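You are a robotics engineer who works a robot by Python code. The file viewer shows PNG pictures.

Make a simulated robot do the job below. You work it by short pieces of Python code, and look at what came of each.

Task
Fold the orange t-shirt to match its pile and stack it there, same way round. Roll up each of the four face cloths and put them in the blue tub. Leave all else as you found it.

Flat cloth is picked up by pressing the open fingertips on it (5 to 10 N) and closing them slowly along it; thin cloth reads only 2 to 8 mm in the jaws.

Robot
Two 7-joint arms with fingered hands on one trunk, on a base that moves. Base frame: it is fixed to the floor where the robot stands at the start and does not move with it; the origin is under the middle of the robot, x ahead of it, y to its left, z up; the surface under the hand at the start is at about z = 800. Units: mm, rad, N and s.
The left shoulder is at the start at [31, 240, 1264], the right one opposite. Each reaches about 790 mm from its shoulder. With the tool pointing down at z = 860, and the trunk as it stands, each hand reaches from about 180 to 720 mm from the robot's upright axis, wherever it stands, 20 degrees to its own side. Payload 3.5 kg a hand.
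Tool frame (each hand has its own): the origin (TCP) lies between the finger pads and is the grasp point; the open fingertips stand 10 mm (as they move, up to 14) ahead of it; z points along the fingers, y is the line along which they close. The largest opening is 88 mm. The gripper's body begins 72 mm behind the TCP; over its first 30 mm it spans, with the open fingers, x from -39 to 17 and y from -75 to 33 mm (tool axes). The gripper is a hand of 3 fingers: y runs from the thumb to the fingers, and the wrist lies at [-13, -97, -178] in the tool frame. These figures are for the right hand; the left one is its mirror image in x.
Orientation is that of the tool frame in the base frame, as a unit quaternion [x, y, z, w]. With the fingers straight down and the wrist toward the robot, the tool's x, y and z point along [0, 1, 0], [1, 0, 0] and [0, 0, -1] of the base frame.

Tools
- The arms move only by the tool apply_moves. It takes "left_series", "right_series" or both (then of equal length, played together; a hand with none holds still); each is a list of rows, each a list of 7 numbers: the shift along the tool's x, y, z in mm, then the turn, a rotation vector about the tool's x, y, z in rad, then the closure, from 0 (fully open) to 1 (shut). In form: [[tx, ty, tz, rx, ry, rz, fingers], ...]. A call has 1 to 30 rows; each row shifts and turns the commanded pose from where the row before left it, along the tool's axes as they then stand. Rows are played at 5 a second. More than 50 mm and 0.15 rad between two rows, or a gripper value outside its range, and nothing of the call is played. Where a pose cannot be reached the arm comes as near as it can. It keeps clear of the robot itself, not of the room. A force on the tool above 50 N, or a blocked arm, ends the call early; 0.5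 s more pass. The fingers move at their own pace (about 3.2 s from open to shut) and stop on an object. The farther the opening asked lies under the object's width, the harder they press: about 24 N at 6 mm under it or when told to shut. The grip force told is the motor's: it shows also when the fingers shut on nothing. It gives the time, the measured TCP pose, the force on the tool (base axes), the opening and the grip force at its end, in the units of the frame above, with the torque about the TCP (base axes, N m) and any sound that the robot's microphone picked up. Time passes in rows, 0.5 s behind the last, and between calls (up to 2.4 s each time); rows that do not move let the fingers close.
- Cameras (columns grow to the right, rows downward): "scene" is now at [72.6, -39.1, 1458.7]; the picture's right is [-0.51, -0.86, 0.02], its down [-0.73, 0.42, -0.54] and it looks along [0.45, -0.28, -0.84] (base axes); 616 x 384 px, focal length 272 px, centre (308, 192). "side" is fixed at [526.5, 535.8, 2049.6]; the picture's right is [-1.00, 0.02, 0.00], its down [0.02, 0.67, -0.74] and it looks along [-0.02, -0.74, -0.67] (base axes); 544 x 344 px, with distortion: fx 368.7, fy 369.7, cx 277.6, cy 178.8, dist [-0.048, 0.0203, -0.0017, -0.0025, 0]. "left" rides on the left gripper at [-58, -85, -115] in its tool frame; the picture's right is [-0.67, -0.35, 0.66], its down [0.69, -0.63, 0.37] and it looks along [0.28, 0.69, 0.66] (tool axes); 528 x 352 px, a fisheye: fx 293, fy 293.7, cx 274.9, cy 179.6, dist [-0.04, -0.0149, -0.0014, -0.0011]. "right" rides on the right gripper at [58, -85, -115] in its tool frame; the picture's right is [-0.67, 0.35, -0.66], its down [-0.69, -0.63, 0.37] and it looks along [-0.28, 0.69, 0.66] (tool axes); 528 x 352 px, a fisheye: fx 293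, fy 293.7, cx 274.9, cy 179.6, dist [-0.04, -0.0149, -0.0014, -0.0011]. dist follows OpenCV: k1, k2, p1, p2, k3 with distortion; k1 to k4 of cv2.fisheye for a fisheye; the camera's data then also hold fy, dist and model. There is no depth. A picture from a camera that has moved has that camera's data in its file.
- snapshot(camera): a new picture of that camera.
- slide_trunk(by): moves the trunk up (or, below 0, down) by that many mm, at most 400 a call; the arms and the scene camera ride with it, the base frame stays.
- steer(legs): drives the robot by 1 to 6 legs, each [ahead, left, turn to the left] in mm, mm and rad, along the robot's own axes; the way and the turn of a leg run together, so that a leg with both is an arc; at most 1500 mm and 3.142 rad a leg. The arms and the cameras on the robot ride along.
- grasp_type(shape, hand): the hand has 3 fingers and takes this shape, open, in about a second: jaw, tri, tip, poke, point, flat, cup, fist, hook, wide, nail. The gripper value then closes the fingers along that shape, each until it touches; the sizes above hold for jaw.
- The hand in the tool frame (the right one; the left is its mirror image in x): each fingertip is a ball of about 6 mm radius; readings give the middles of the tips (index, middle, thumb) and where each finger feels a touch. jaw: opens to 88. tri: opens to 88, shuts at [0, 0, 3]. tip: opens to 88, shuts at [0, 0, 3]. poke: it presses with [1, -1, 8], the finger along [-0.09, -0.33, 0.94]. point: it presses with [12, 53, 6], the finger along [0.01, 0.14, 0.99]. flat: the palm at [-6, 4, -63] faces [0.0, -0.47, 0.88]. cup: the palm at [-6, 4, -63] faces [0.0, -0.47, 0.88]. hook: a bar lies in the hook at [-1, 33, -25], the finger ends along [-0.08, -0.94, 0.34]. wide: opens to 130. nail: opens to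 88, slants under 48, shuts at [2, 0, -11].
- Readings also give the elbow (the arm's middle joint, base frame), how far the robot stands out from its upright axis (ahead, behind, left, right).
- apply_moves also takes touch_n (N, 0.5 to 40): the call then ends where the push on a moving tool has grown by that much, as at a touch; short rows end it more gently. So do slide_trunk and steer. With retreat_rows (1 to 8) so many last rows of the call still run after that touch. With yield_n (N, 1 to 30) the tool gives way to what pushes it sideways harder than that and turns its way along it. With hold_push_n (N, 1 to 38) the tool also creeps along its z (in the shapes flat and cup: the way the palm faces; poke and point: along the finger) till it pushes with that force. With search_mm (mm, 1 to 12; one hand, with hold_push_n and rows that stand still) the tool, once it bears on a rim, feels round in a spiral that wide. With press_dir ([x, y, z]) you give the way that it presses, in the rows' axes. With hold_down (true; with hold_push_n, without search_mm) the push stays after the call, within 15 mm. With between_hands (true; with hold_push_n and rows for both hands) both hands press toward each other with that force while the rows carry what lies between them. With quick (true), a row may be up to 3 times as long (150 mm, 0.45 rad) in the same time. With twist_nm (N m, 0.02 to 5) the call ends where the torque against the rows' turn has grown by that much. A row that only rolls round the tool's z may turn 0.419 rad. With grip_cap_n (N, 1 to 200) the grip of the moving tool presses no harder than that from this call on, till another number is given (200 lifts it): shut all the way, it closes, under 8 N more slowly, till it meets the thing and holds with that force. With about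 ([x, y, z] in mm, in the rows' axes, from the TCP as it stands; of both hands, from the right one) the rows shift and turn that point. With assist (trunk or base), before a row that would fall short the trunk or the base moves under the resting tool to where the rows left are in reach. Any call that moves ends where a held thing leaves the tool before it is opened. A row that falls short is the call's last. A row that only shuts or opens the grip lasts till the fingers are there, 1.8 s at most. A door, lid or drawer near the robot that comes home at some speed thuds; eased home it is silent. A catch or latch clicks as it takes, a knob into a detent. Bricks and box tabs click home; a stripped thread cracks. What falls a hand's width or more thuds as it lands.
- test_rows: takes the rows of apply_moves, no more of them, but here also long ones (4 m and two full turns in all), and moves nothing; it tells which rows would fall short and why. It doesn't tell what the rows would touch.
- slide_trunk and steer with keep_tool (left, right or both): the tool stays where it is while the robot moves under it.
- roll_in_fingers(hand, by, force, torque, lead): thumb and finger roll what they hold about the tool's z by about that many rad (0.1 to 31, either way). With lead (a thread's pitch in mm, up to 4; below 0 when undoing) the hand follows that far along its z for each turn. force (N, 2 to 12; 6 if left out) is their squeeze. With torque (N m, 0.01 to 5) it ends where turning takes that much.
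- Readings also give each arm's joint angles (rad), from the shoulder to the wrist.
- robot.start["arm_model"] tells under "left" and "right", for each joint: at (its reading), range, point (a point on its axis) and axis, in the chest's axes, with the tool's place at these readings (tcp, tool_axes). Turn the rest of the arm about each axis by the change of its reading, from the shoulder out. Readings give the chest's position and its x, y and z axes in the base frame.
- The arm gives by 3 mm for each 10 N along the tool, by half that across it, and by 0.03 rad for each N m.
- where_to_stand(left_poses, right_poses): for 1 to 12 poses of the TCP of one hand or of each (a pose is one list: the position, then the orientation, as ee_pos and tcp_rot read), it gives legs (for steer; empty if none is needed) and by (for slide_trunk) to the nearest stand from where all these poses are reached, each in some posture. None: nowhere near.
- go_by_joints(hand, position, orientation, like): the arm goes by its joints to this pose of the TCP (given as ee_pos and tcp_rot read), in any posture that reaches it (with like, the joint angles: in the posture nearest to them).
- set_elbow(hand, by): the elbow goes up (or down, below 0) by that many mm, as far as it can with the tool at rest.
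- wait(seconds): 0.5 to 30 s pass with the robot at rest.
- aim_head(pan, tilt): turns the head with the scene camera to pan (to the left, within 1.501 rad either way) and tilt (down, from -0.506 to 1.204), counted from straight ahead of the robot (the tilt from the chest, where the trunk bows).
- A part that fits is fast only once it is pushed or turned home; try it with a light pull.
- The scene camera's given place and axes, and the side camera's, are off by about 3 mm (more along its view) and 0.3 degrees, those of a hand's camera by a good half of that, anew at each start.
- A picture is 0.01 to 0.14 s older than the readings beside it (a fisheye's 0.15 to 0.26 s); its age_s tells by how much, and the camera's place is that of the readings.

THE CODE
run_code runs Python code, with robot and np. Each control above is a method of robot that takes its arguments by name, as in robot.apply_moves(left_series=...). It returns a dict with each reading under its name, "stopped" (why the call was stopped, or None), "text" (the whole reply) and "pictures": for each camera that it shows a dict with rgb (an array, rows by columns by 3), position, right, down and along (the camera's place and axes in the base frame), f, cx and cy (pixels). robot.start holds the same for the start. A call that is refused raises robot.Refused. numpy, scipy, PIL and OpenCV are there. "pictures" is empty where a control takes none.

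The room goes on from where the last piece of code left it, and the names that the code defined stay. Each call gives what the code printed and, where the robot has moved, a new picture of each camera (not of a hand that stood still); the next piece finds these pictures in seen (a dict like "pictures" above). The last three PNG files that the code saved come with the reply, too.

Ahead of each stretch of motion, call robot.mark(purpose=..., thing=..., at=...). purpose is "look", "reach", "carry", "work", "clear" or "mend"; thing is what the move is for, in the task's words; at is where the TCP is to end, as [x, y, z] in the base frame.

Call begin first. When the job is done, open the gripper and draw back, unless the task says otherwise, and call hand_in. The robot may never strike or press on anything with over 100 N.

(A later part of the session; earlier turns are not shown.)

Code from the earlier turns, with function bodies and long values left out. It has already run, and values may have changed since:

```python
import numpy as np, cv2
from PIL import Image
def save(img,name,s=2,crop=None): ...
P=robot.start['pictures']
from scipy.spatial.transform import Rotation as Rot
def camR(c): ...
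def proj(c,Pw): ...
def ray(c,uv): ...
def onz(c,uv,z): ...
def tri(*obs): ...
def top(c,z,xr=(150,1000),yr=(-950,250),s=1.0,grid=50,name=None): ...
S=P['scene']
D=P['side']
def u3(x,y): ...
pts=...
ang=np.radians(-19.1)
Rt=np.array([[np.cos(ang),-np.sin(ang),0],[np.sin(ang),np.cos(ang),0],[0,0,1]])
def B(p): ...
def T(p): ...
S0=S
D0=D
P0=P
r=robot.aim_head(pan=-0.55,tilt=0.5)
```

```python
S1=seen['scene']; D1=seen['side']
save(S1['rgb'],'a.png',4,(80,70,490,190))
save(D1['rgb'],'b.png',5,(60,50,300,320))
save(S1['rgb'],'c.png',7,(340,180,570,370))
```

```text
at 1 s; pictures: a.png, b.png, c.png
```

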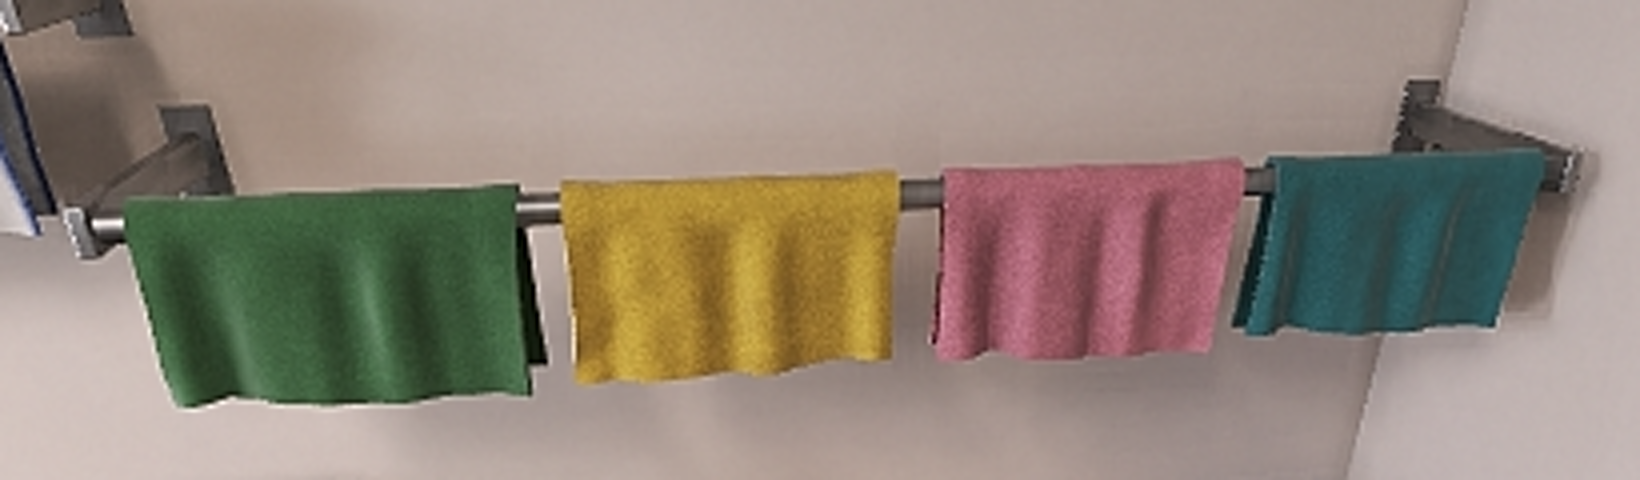

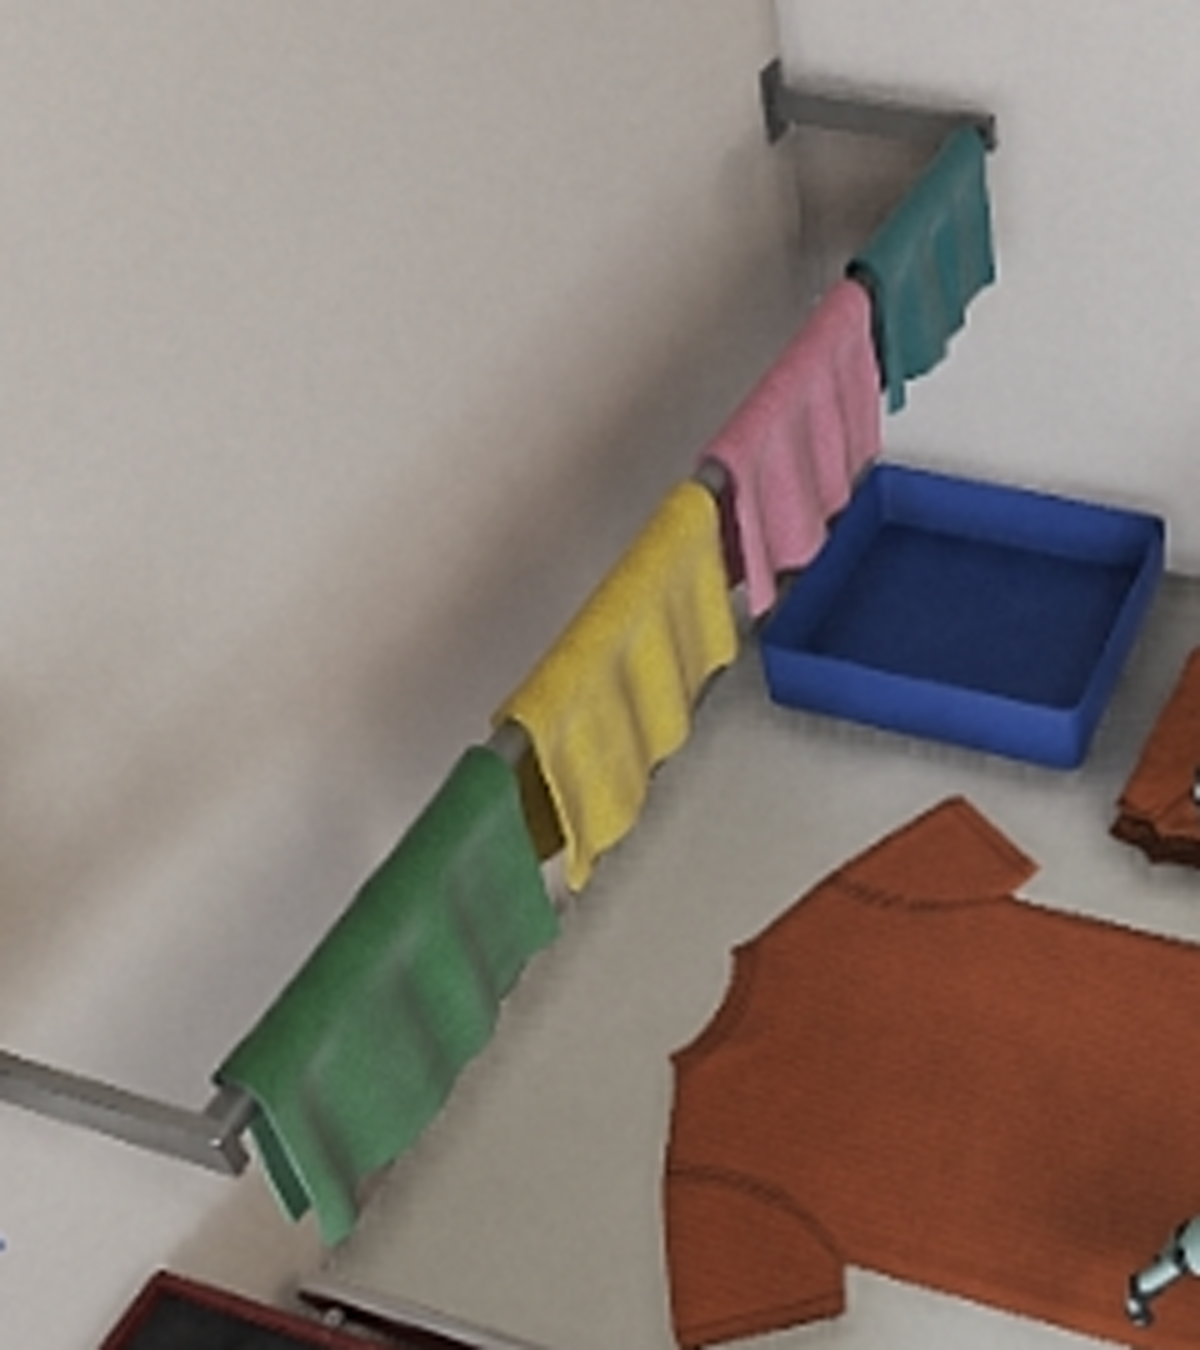

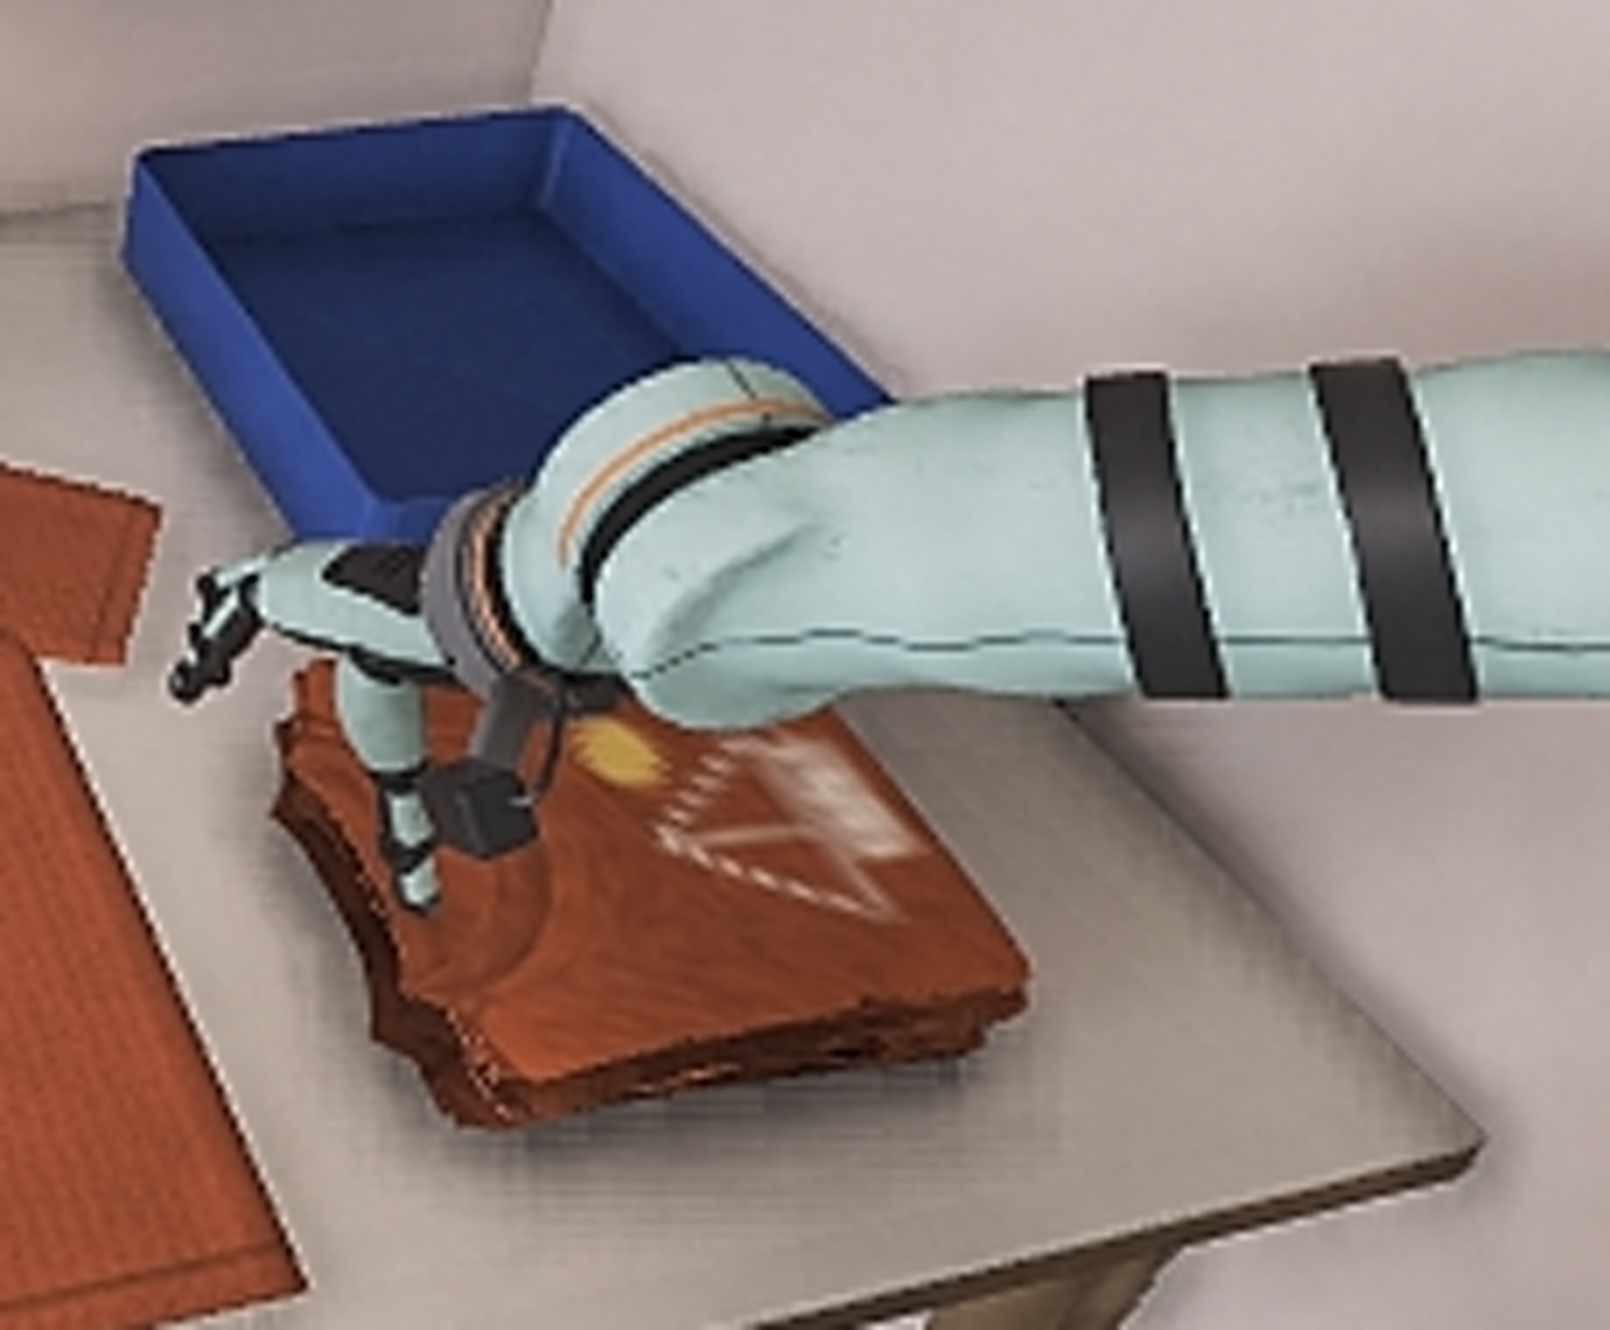

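```python
def un(x,y,s,crop): return ((x+.5)/s-.5+crop[0],(y+.5)/s-.5+crop[1])
a=lambda x,y:un(x,y,4,(80,70)); b=lambda x,y:un(x,y,5,(60,50)); c=lambda x,y:un(x,y,7,(340,180))
L={'g_bl':(a(178,406),b(335,1245)),'g_br':(a(531,395),b(560,930)),'g_tl':(a(127,200),b(232,1080)),'g_tr':(a(517,186),b(487,748)),
'y_bl':(a(578,383),b(575,893)),'y_br':(a(891,358),b(737,655)),'y_tl':(a(562,182),b(508,718)),'y_tr':(a(896,172),b(700,482)),
'p_bl':(a(938,358),b(755,615)),'p_br':(a(1210,351),b(880,452)),'p_tl':(a(945,170),b(714,457)),'p_tr':(a(1241,159),b(853,281)),
't_bl':(a(1248,335),b(895,412)),'t_br':(a(1496,326),b(995,278)),'t_tl':(a(1270,158),b(860,261)),'t_tr':(a(1540,152),b(970,126)),
'brL':(a(75,212),b(220,1143)),'brR':(a(1575,152),b(990,118)),'plateL':(a(185,106),None),'plateR':(a(1423,81),b(770,66)),
'tubFL':(c(138,152),b(762,640)),'tubFR':(c(565,106),b(882,464)),'tubNL':(c(380,503),b(1075,712)),'tubFLb':(c(125,262),b(772,700))}
for k,(p,q) in L.items():
    if q is None: continue
    x,e=tri((S1,p),(D1,q)); print(k,T(x).round(0),e)
print('tubNR',T(onz(D1,b(1163,520),872)).round(0))
print('tab corner NR',T(onz(S1,c(1485,1138),800)).round(0))
for nm,uv in dict(NL=u3(640,750),FL=u3(598,240),mid=u3(1100,670),NR=u3(1595,572),back=u3(900,208)).items(): print(nm,T(onz(S0,uv,800)).round(0))
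def topT(c,z,ur=(330,1100),vr=(-870,220),s=1.3,grid=50,name=None):
    cc=dict(c); 
    for k in ('position','right','down','along'): cc[k]=T(c[k])
    return top(cc,z,ur,vr,s,grid,name)
topT(S1,835,(380,700),(-680,-300),3,name='a.png');topT(D1,835,(380,700),(-680,-300),3,name='b.png');
save(D1['rgb'],'c.png',12,(270,165,350,240))
```

```text
g_bl [ 858.  321. 1161.] [1.2, 1.2]
g_br [ 854.   92. 1154.] [3.3, 3.3]
g_tl [ 876.  316. 1297.] [1.5, 1.5]
g_tr [ 877.   81. 1297.] [2.6, 2.6]
y_bl [ 862.   60. 1155.] [0.8, 0.8]
y_br [ 861. -172. 1157.] [0.2, 0.2]
y_tl [ 880.   53. 1296.] [0.9, 0.9]
y_tr [ 872. -179. 1299.] [3.7, 3.7]
p_bl [ 867. -213. 1154.] [3.4, 3.4]
p_br [ 865. -444. 1143.] [1.9, 1.9]
p_tl [ 880. -216. 1295.] [1.3, 1.3]
p_tr [ 879. -451. 1297.] [3.0, 3.0]
t_bl [ 865. -478. 1157.] [4.7, 4.7]
t_br [ 864. -715. 1149.] [4.9, 4.9]
t_tl [ 886. -480. 1296.] [4.0, 4.0]
t_tr [ 887. -727. 1293.] [4.8, 4.8]
brL [ 864.  344. 1292.] [0.6, 0.6]
brR [ 875. -749. 1294.] [3.1, 3.1]
plateR [1088. -748. 1312.] [3.8, 3.8]
tubFL [1012. -455.  880.] [5.0, 5.0]
tubFR [1010. -744.  882.] [5.0, 5.0]
tubNL [ 700. -453.  880.] [5.1, 5.1]
tubFLb [1013. -457.  798.] [6.0, 6.0]
tubNR [ 706. -764.  872.]
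tab corner NR [ 371. -751.  800.]
NL [365. 161. 800.]
FL [1066.  203.  800.]
mid [ 363. -242.  800.]
NR [ 373. -751.  800.]
back [1068. -189.  800.]
at 1 s; pictures: a.png, b.png, c.png
```

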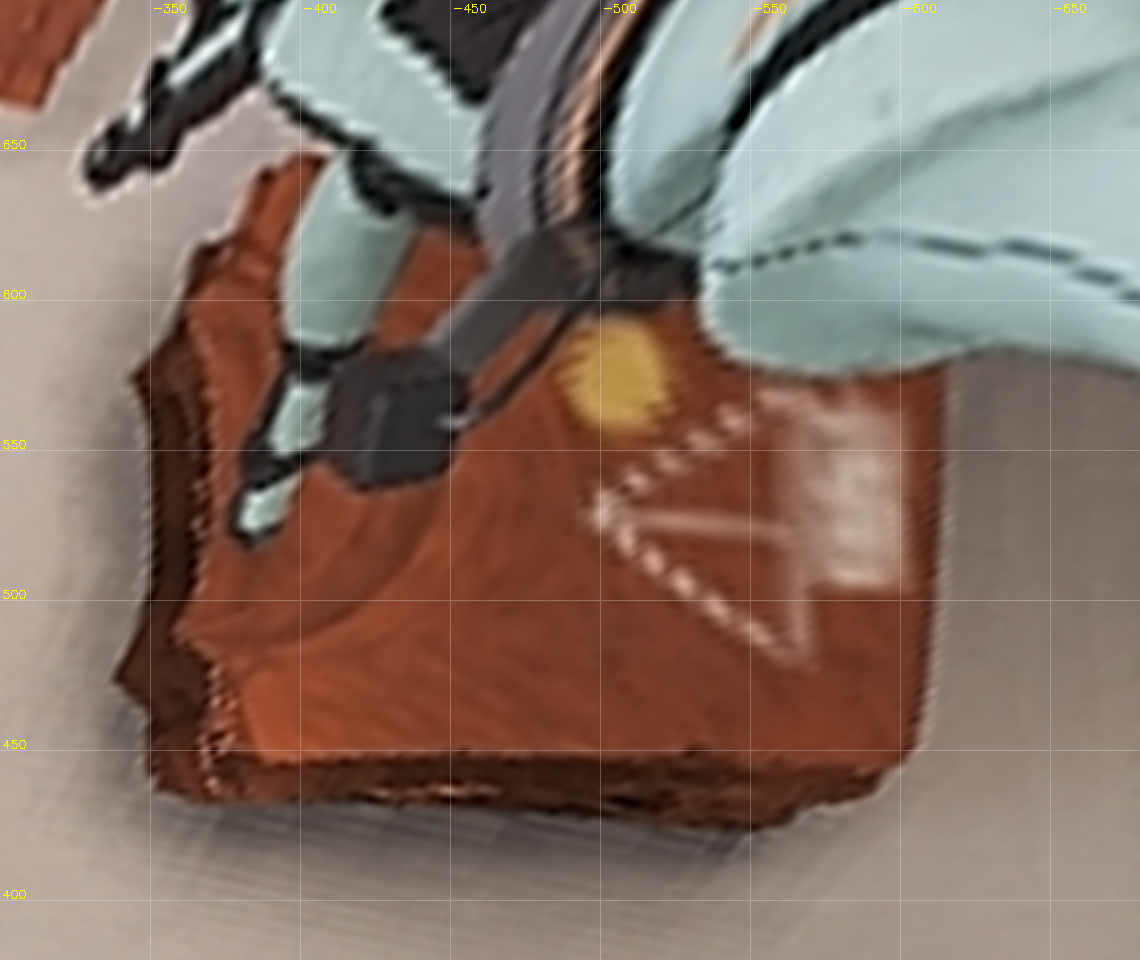

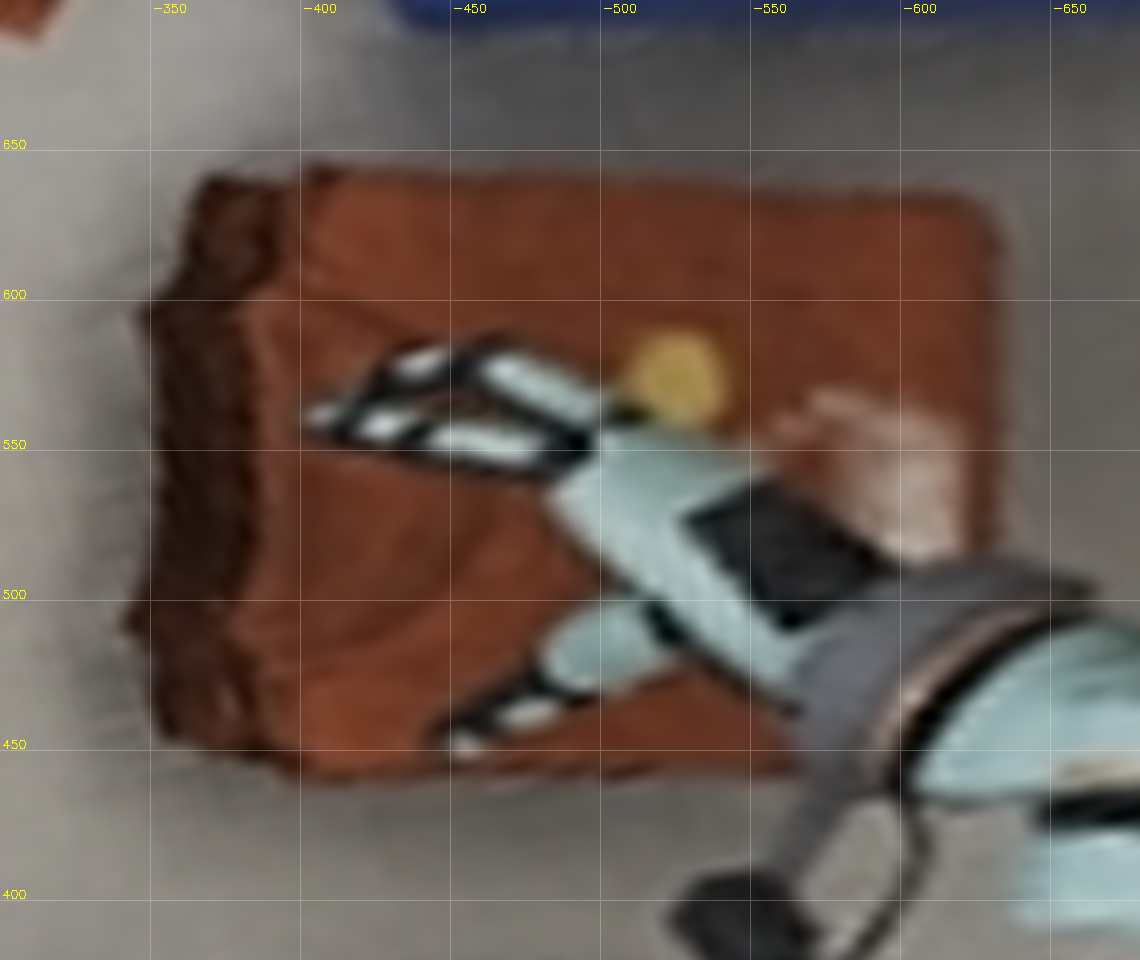

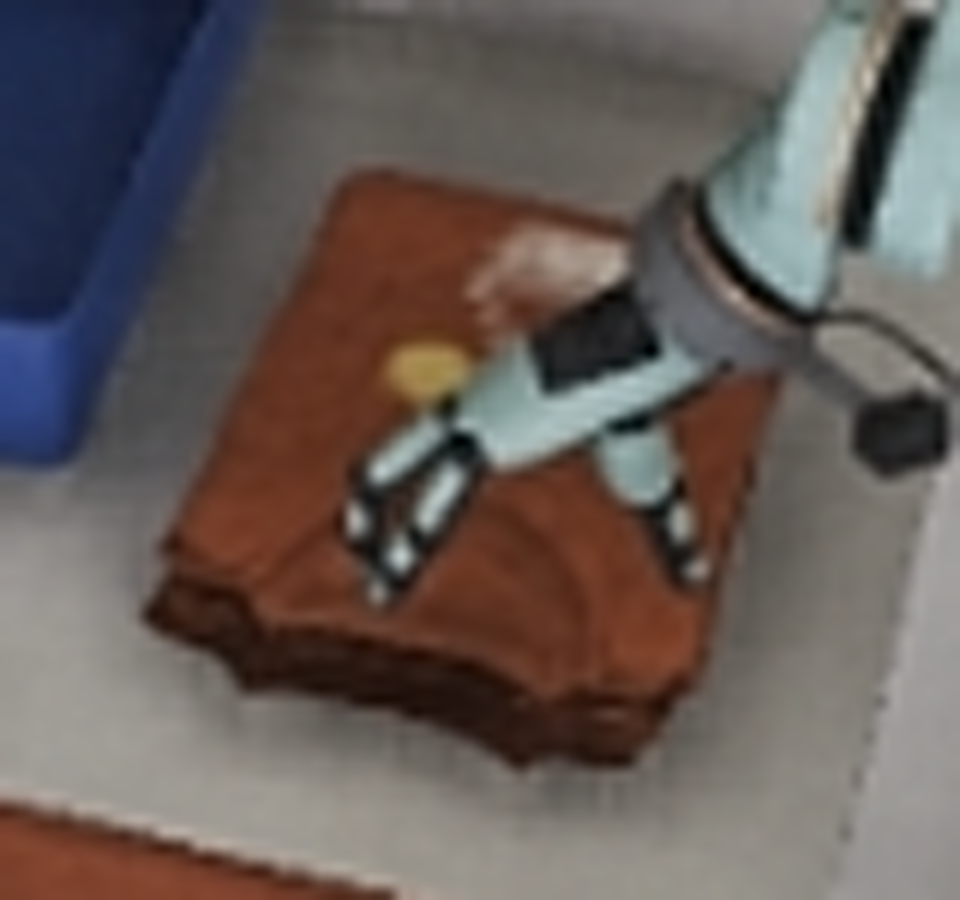

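```python
# table legs (feet on floor), cabinet
for nm,uv in dict(legLfoot=u3(768,888),legRfoot=u3(1245,795),cabfootR=u3(660,770)).items(): print(nm,T(onz(S0,uv,0)).round(0))
for nm,uv in dict(legLtop1=u3(665,757),legLtop2=u3(715,748),legRtop1=u3(1375,628),legRtop2=u3(1465,612)).items(): print(nm,T(onz(S0,uv,770)).round(0))
for z in (200,300,400,450):
    print(z,[onz(S0,u3(*p),z).round(0)[:2].tolist() for p in [(540,1105),(600,1050),(905,875),(965,858),(1045,885),(1080,915)]])
    print('  side',[onz(D0,u3(*p),z).round(0)[:2].tolist() for p in [(1135,925),(1150,860),(1165,825),(1195,803),(1270,797),(1175,990)]])
print('cab top corners',tri((S0,u3(462,115)),(D0,u3(275,912))), T(tri((S0,u3(462,115)),(D0,u3(275,912)))[0]))
for z in (960,1000): print(T(onz(S0,u3(405,415),z)).round(0))
AM=robot.start['arm_model']
def chest_of(r): return np.array(r['chest position'],float), np.array(r['chest axes'],float).T
def fk(hand,q,links=False):
    m=AM[hand]; R=np.eye(3); t=np.zeros(3); pts=[]; axs=[]
    for i in range(7):
        p=np.array(m['point'][i]); a=np.array(m['axis'][i]); a=a/np.linalg.norm(a)
        pts.append(R@p+t); axs.append(R@a)
        Ri=Rot.from_rotvec(a*(q[i]-m['at'][i])).as_matrix()
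        t=R@(p-Ri@p)+t; R=R@Ri
    tp=R@np.array(m['tcp'])+t; tR=R@np.array(m['tool_axes']).T
    return (tp,tR,np.array(pts),np.array(axs)) if links else (tp,tR)
cp,cR=chest_of(r)
for h in ('left','right'):
    p,R_=fk(h,r[h+'_joint angles']); print(h,(cR@p+cp).round(1),r[h+'_ee_pos'])
    p,R_,pts,axs=fk(h,r[h+'_joint angles'],True)
    print(((pts-p)@R_).round(0)[-3:],(axs@R_).round(2)[-3:])
print([m for m in dir(robot) if not m.startswith('_')])
```

```text
legLfoot [420. 163.   0.]
legRfoot [ 414. -702.   -0.]
cabfootR [664. 337.   0.]
legLtop1 [367. 147. 770.]
legLtop2 [367. 104. 770.]
legRtop1 [ 369. -530.  770.]
legRtop2 [ 369. -627.  770.]
200 [[303.0, 373.0], [323.0, 287.0], [313.0, -173.0], [290.0, -263.0], [197.0, -345.0], [137.0, -365.0]]
  side [[-42.0, -448.0], [-100.0, -579.0], [-147.0, -655.0], [-219.0, -704.0], [-374.0, -712.0], [-86.0, -324.0]]
300 [[284.0, 340.0], [303.0, 261.0], [294.0, -162.0], [272.0, -245.0], [187.0, -320.0], [132.0, -339.0]]
  side [[-12.0, -394.0], [-66.0, -519.0], [-111.0, -591.0], [-179.0, -636.0], [-326.0, -645.0], [-53.0, -277.0]]
400 [[266.0, 307.0], [283.0, 235.0], [275.0, -152.0], [255.0, -227.0], [177.0, -296.0], [127.0, -313.0]]
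  side [[19.0, -341.0], [-32.0, -459.0], [-74.0, -526.0], [-139.0, -569.0], [-277.0, -577.0], [-20.0, -231.0]]
450 [[257.0, 291.0], [273.0, 222.0], [266.0, -146.0], [246.0, -218.0], [172.0, -284.0], [124.0, -300.0]]
  side [[34.0, -315.0], [-15.0, -429.0], [-56.0, -494.0], [-119.0, -536.0], [-253.0, -544.0], [-3.0, -208.0]]
cab top corners (array([1109.85416425,  -71.63629802,  965.31147972]), [3.0, 3.0]) [1072.19616409  295.47150591  965.31147972]
[621. 301. 960.]
[ 578.  276. 1000.]
left [427.2 -36.4 960.1] [428.5, -38.4, 958.5]
[[ 136. -201.  -69.]
 [  13.  -97. -178.]
 [  13.  -64. -134.]] [[ 0.63 -0.53  0.56]
 [-0.14 -0.98  0.11]
 [-0.   -0.6  -0.8 ]]
right [ 360.9 -426.7  986.4] [361.8, -428.5, 983.7]
[[ -98. -247. -268.]
 [ -13.  -97. -178.]
 [ -13.  -64. -134.]] [[ 0.44  0.77  0.46]
 [-0.4   0.92 -0.06]
 [-0.    0.6   0.8 ]]
['Refused', 'start']
at 1 s; pictures: none, as the robot has not moved
```

```python
def gam(im,g=0.55): return (255*(im/255.)**g).astype(np.uint8)
save(gam(D1['rgb']),'a.png',6,(330,200,544,344))
save(gam(S0['rgb']),'b.png',4,(90,220,470,384))
im=np.hstack([gam(P0['left']['rgb'])[200:,330:],gam(P0['right']['rgb'])[200:,:150]])
save(im,'c.png',4)
```

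```text
at 1 s; pictures: a.png, b.png, c.png
```

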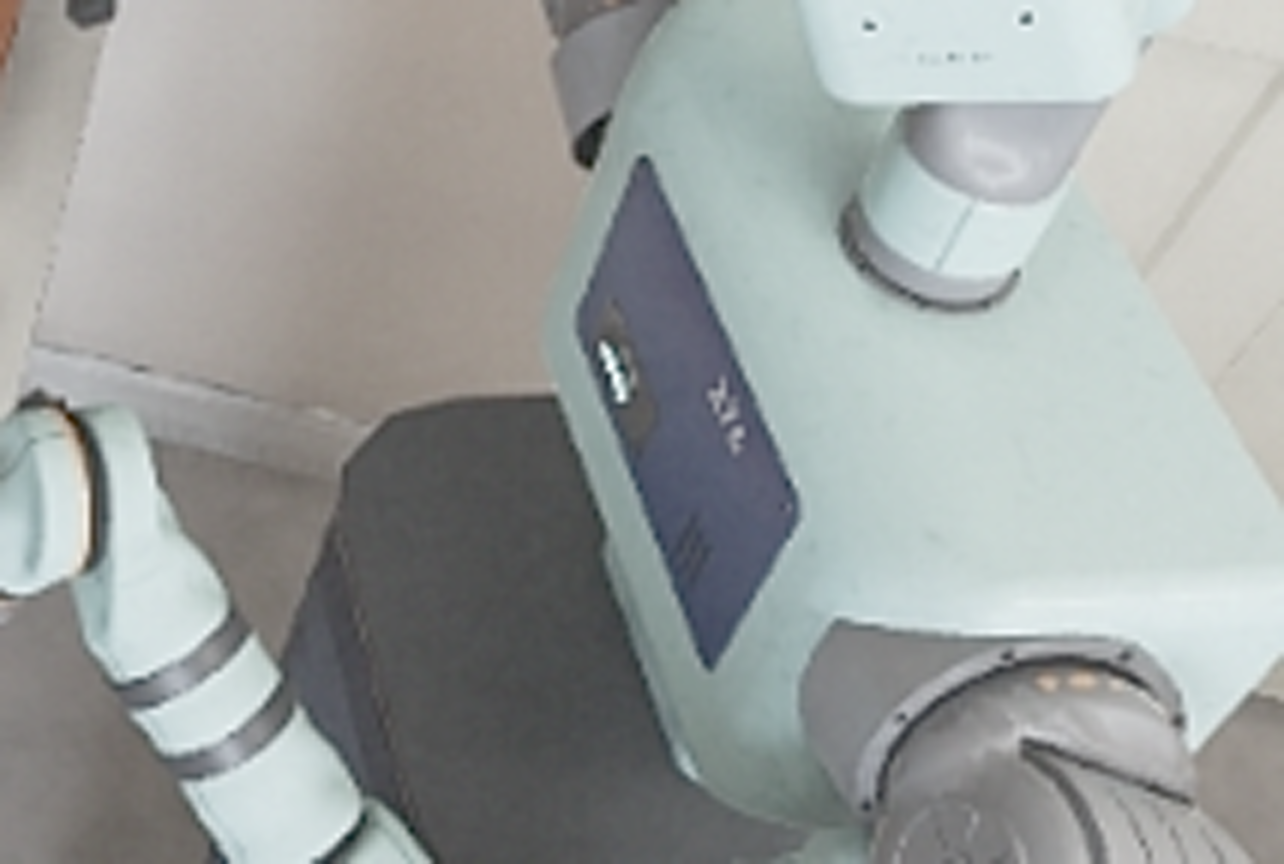

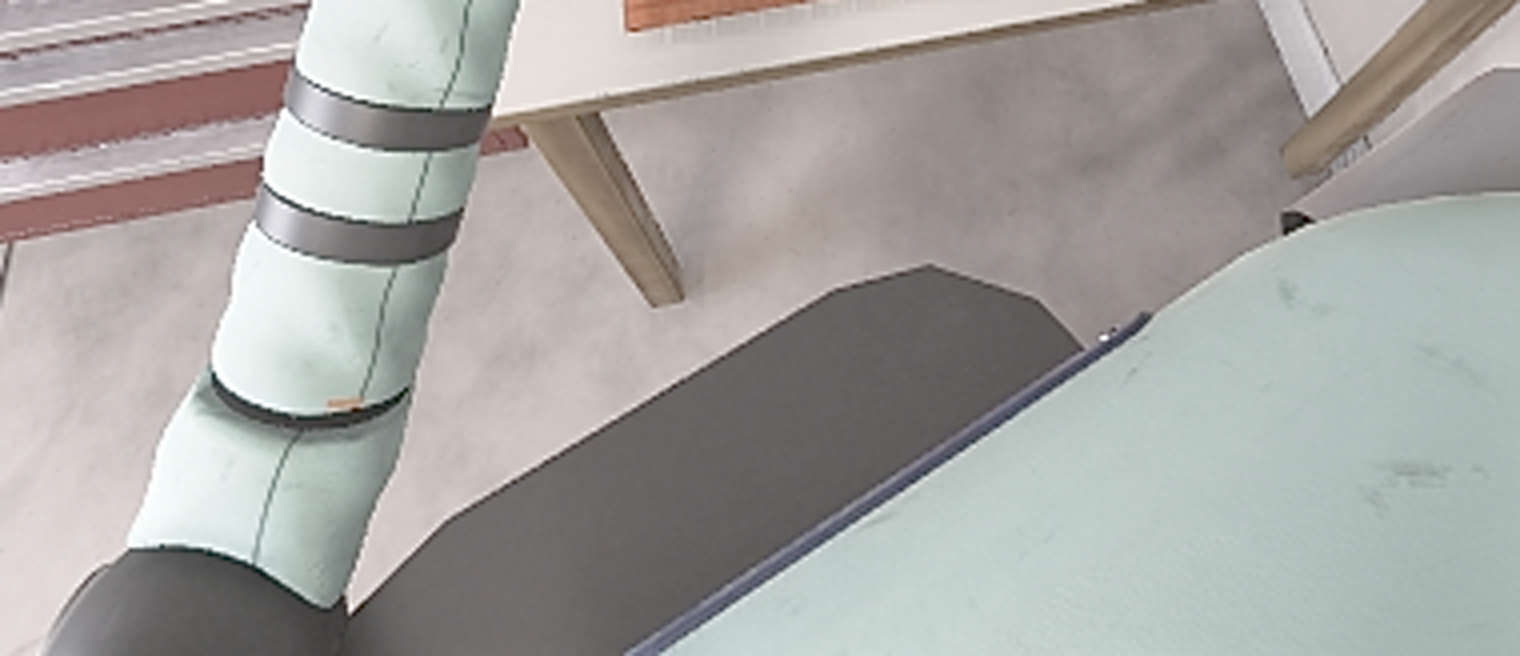

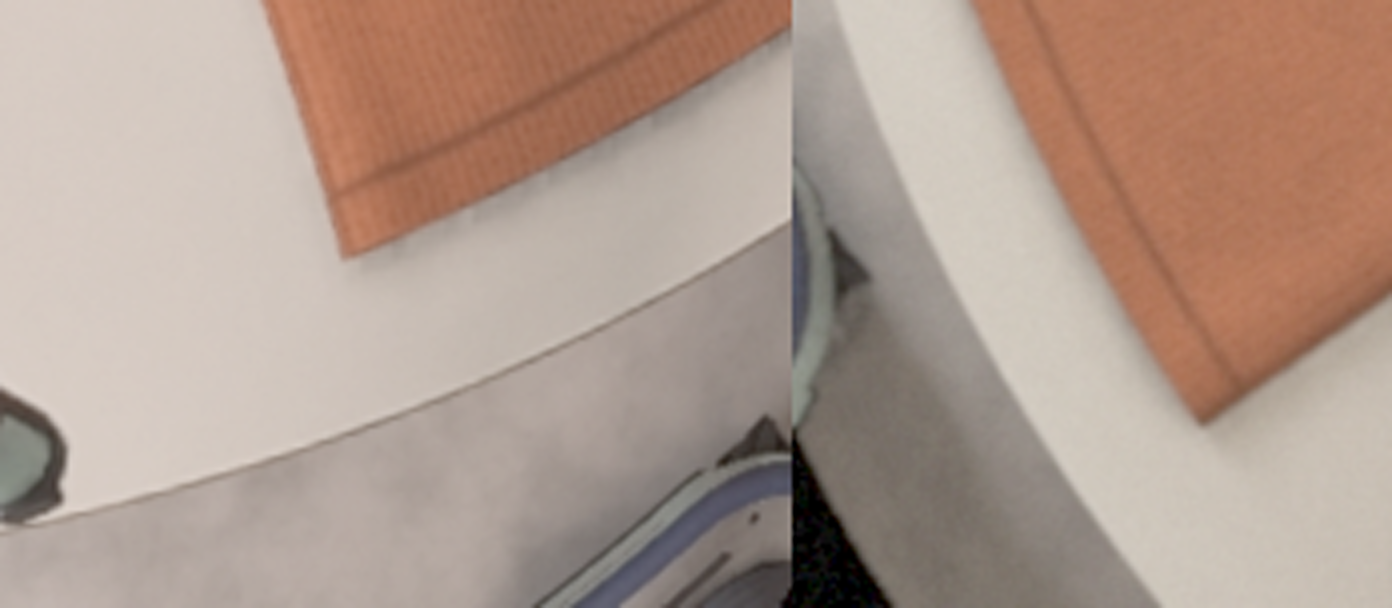

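```python
sa=lambda x,y:un(x,y,4,(90,220)); sb=lambda x,y:un(x,y,6,(330,200))
for p in [(835,290),(930,265),(1038,298)]:
    for q in [(335,522),(343,466),(390,413),(456,398)]:
        x,e=tri((S0,sa(*p)),(D1,sb(*q))); print(p,q,x.round(0),e)
x,e=tri((P0['left'],un(765,418,4,(330,200))),(P0['right'],un(868-792,278,4,(0,200)))); print(x,e)
for z in (100,200,300):
    print(z,[onz(P0['left'],un(*p,4,(330,200)),z).round(0).tolist() for p in [(535,605),(700,470),(785,452)]],[onz(P0['right'],un(p[0]-792,p[1],4,(0,200)),z).round(0).tolist() for p in [(795,160),(838,270),(795,430)]])
def quatT(yaw,tiltx=0,tilty=0):
    # tool down, tool y along table direction yaw (deg from +u toward +v)
    R0=np.array([[0,1,0],[1,0,0],[0,0,-1.]])
    return Rt@Rot.from_euler('z',yaw,degrees=True).as_matrix()@R0@Rot.from_euler('xy',[tiltx,tilty],degrees=True).as_matrix()
def pose(p,R): return list(map(float,B(p)))+list(map(float,Rot.from_matrix(R).as_quat()))
Lp=[pose((770,160,810),quatT(-60)),pose((770,-180,820),quatT(-60)),pose((430,-280,810),quatT(-60)),pose((880,-30,810),quatT(0)),pose((430,-30,820),quatT(0))]
Rp=[pose((770,-380,810),quatT(60)),pose((770,-40,820),quatT(60)),pose((430,60,810),quatT(60)),pose((880,-190,810),quatT(0)),pose((430,-190,820),quatT(0))]
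w=robot.where_to_stand(left_poses=Lp,right_poses=Rp); print(w)
```

```text
(835, 290) (335, 522) [ 163.  -86. 1009.] [5.0, 5.0]
(835, 290) (343, 466) [ 161.  -87. 1051.] [12.8, 12.8]
(835, 290) (390, 413) [ 150.  -82. 1107.] [12.6, 12.6]
(835, 290) (456, 398) [ 136.  -72. 1145.] [3.4, 3.4]
(930, 265) (335, 522) [ 153. -124.  962.] [5.8, 5.8]
(930, 265) (343, 466) [ 152. -123. 1007.] [3.2, 3.2]
(930, 265) (390, 413) [ 142. -112. 1071.] [4.3, 4.3]
(930, 265) (456, 398) [ 128.  -97. 1117.] [4.2, 4.2]
(1038, 298) (335, 522) [ 125. -176.  878.] [7.7, 7.7]
(1038, 298) (343, 466) [ 126. -171.  933.] [2.1, 2.1]
(1038, 298) (390, 413) [ 119. -152. 1012.] [3.5, 3.5]
(1038, 298) (456, 398) [ 108. -131. 1068.] [5.4, 5.4]
[ 215.09972688 -186.11542455   77.21784836] [2.7, 2.7]
100 [[232.0, 48.0, 100.0], [230.0, -118.0, 100.0], [181.0, -185.0, 100.0]] [[229.0, -75.0, 100.0], [195.0, -164.0, 100.0], [42.0, -201.0, 100.0]]
200 [[244.0, 33.0, 200.0], [241.0, -116.0, 200.0], [197.0, -176.0, 200.0]] [[234.0, -104.0, 200.0], [203.0, -184.0, 200.0], [66.0, -218.0, 200.0]]
300 [[255.0, 18.0, 300.0], [253.0, -114.0, 300.0], [214.0, -167.0, 300.0]] [[238.0, -134.0, 300.0], [211.0, -205.0, 300.0], [89.0, -235.0, 300.0]]
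{'stopped': None, 'text': 'legs: None\nby: None', 'legs': None, 'by': None, 'pictures': {}}
at 1 s; pictures: scene, side
```

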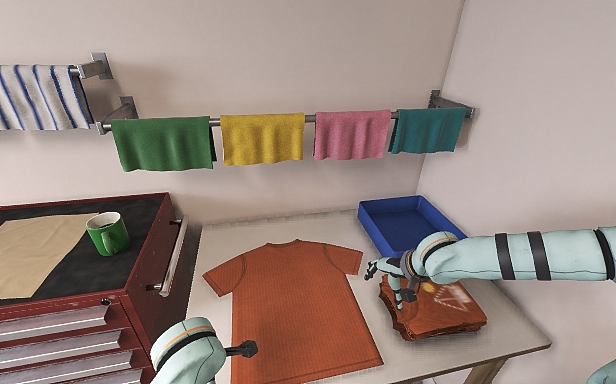

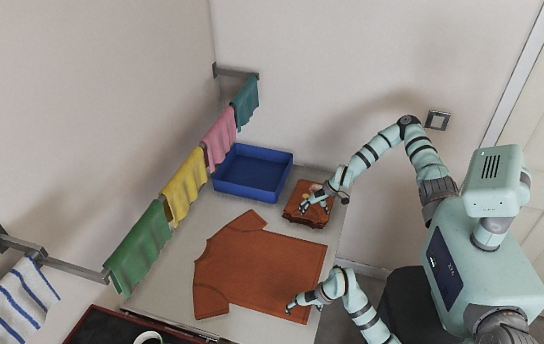

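```python
from scipy.optimize import least_squares
def fkw(hand,q,cp,cR):
    p,R_,pts,axs=fk(hand,q,True); return cR@p+cp,cR@R_,pts@cR.T+cp,axs@cR.T
def ik(hand,p,R_,q0,cp,cR,it=60,mid=0.0):
    lo,hi=np.array(AM[hand]['range']).T; lo=lo+.03; hi=hi-.03; q=np.array(q0,float)
    for k in range(it):
        tp,tR,pts,axs=fkw(hand,q,cp,cR)
        e=np.r_[(p-tp)/200,Rot.from_matrix(R_@tR.T).as_rotvec()]
        if np.linalg.norm(e)<2e-3 and k>0: break
        J=np.vstack([np.cross(axs,tp-pts).T/200,axs.T])
        free=np.ones(7,bool)
        for _ in range(3):
            Jf=J*free; dq=Jf.T@np.linalg.solve(Jf@Jf.T+0.003*np.eye(6),e)
            bad=((q+dq<lo)&(dq<0)&(q<=lo+1e-6))|((q+dq>hi)&(dq>0)&(q>=hi-1e-6))
            if not (bad&free).any(): break
            free&=~bad
        n=np.abs(dq).max(); 
        if n>.4: dq*=.4/n
        q=np.clip(q+dq,lo,hi)
    tp,tR,pts,axs=fkw(hand,q,cp,cR)
    return q,np.linalg.norm(p-tp),np.linalg.norm(Rot.from_matrix(R_@tR.T).as_rotvec())
cur=r
def Rb(yaw,tx=0,ty=0): return Rt.T@quatT(yaw,tx,ty)
# reach map for the left hand, robot-relative
qs=[cur['left_joint angles'],[0.3,0.5,-0.2,1.5,0,-1,1],[0.5,0.4,0.2,1.2,1.5,-0.7,0],[-0.29,1.0,-0.147,2.138,1.065,-0.682,1.093]]
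for yaw in (0,-45,-90):
    print('yaw',yaw)
    for y in (400,300,150,0,-100,-200):
        s=''
        for x in range(200,860,40):
            ok=any(ik('left',np.array([x,y,810.]),Rb(yaw),q0,cp,cR)[1]<2 for q0 in qs)
            s+='#' if ok else '.'
        print('%5d'%y,s)
print('      x from 200 step 40')
t=robot.test_rows(left_series=[[0,300,150,0,0,0,0],[0,100,0,0,0,0,0]]); print(t)
```

```text
yaw 0
  400 ###########......
  300 ############.....
  150 ############.....
    0 ###########......
 -100 #########........
 -200 ######...........
yaw -45
  400 ##########.......
  300 ###########......
  150 ###########......
    0 ##########.......
 -100 #########........
 -200 #######..........
yaw -90
  400 #######..........
  300 #########........
  150 #########........
    0 #########........
 -100 ########.........
 -200 ######...........
      x from 200 step 40
{'stopped': None, 'text': 'left hand would fall short: row 1, 2 (row 1: the arm is stretched; short by 127.0 mm and 0.0 rad; no clear posture reaches the last pose from here; it does with the base 100.0 mm ahead and 0.0 to the left and the trunk moved by -300.0; with assist the robot looks for a place from which the rows are in reach)\nleft fingertips at the last pose, as now bent (base frame): [[876.0, -43.0, 808.0], [877.0, -29.0, 807.0], [777.0, -38.0, 809.0]]', 'left hand would fall short': 'row 1, 2 (row 1: the arm is stretched; short by 127.0 mm and 0.0 rad; no clear posture reaches the last pose from here; it does with the base 100.0 mm ahead and 0.0 to the left and the trunk moved by -300.0; with assist the robot looks for a place from which the rows are in reach)', 'left fingertips at the last pose, as now bent (base frame)': [[876.0, -43.0, 808.0], [877.0, -29.0, 807.0], [777.0, -38.0, 809.0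]], 'pictures': {}}
at 1 s; pictures: scene, side
```

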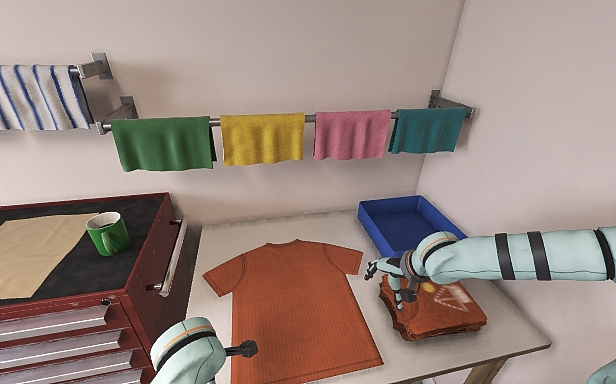

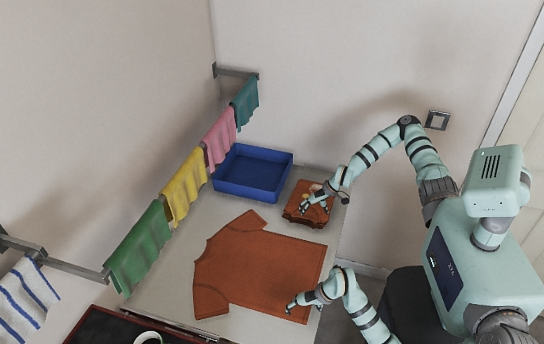

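```python
def ony(c,uv,y):
    d=ray(c,uv); return c['position']+d*(y-c['position'][1])/d[1]
for p in [(335,522),(305,590),(280,660),(215,860)]:
    print(p,[ony(D1,sb(*p),y).round(0).tolist() for y in (-86,-120,-160)])
# emulate: where_to_stand for single groups
def ws(Lp=None,Rp=None):
    kw={}
    if Lp: kw['left_poses']=Lp
    if Rp: kw['right_poses']=Rp
    w=robot.where_to_stand(**kw); 
    if w['legs'] is None: return None
    x,y,h=cur['robot x, y, heading']
    for l in w['legs']:
        hm=h+l[2]/2; x+=l[0]*np.cos(hm)-l[1]*np.sin(hm); y+=l[0]*np.sin(hm)+l[1]*np.cos(hm); h+=l[2]
    return T([x,y,0])[:2].round(0),round(np.degrees(h-ang)),w['by'],w['legs']
print(ws([pose((770,160,810),quatT(-60)),pose((770,-180,820),quatT(-60))],[pose((430,60,810),quatT(60)),pose((430,-80,810),quatT(60))]))
print(ws([pose((770,160,810),quatT(-60)),pose((770,-180,820),quatT(-60))]))
print(ws(None,[pose((430,60,810),quatT(60)),pose((430,-80,810),quatT(60))]))
for dz in (-100,-200):
  for yaw,ty in ((0,0),(-45,0),(-60,0),(-90,0),(-90,30),(-90,-30)):
    s='dz %d yaw %d ty %d zdir %s: '%(dz,yaw,ty,Rb(yaw,0,ty)[:,2].round(2))
    for y in (270,100,-70):
        xm=0
        for x in range(480,860,20):
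            if any(ik('left',np.array([x,y,810.]),Rb(yaw,0,ty),q0,cp+[0,0,dz],cR)[1]<2 for q0 in qs[:3]): xm=x
            else: break
        s+=' y%d:%d'%(y,xm)
    print(s)
```

```text
(335, 522) [[169.0, -86.0, 1016.0], [149.0, -120.0, 960.0], [126.0, -160.0, 893.0]]
(305, 590) [[171.0, -86.0, 947.0], [152.0, -120.0, 887.0], [129.0, -160.0, 816.0]]
(280, 660) [[171.0, -86.0, 869.0], [151.0, -120.0, 805.0], [129.0, -160.0, 729.0]]
(215, 860) [[164.0, -86.0, 603.0], [144.0, -120.0, 524.0], [121.0, -160.0, 431.0]]
(array([72., 22.]), -41, -200.0, [[75.0, 0.0, 0.0], [0.0, 0.0, -1.047]])
(array([ 217., -166.]), 4, -200.0, [[150.0, -225.0, 0.0], [0.0, 0.0, -0.262]])
(array([ 1., -3.]), 19, 0.0, [])
dz -100 yaw 0 ty 0 zdir [ 0.  0. -1.]:  y270:680 y100:680 y-70:600
dz -100 yaw -45 ty 0 zdir [ 0.  0. -1.]:  y270:640 y100:660 y-70:600
dz -100 yaw -60 ty 0 zdir [ 0.  0. -1.]:  y270:620 y100:620 y-70:580
dz -100 yaw -90 ty 0 zdir [ 0.  0. -1.]:  y270:560 y100:580 y-70:540
dz -100 yaw -90 ty 30 zdir [ 0.5   0.   -0.87]:  y270:660 y100:660 y-70:620
dz -100 yaw -90 ty -30 zdir [-0.5  -0.   -0.87]:  y270:0 y100:480 y-70:0
dz -200 yaw 0 ty 0 zdir [ 0.  0. -1.]:  y270:720 y100:700 y-70:640
dz -200 yaw -45 ty 0 zdir [ 0.  0. -1.]:  y270:660 y100:680 y-70:640
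dz -200 yaw -60 ty 0 zdir [ 0.  0. -1.]:  y270:640 y100:660 y-70:620
dz -200 yaw -90 ty 0 zdir [ 0.  0. -1.]:  y270:600 y100:600 y-70:560
dz -200 yaw -90 ty 30 zdir [ 0.5   0.   -0.87]:  y270:680 y100:700 y-70:660
dz -200 yaw -90 ty -30 zdir [-0.5  -0.   -0.87]:  y270:500 y100:520 y-70:480
at 1 s; pictures: scene, side
```

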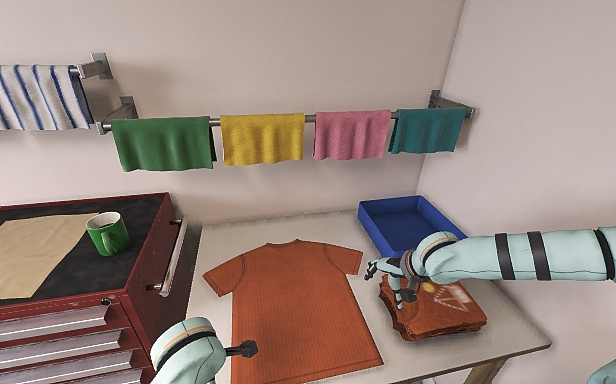

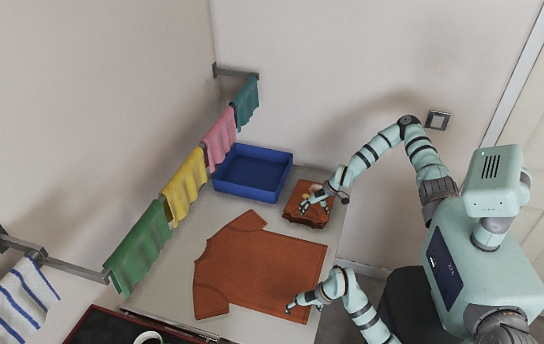

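```python
save(S0['rgb'],'a.png',8,(60,25,220,165))
save(P0['left']['rgb'],'b.png',4,(60,0,380,240))
top_=topT(S0,803,(380,950),(-420,200),2.2,name='c.png')
```

```text
at 1 s; pictures: a.png, b.png, c.png
```

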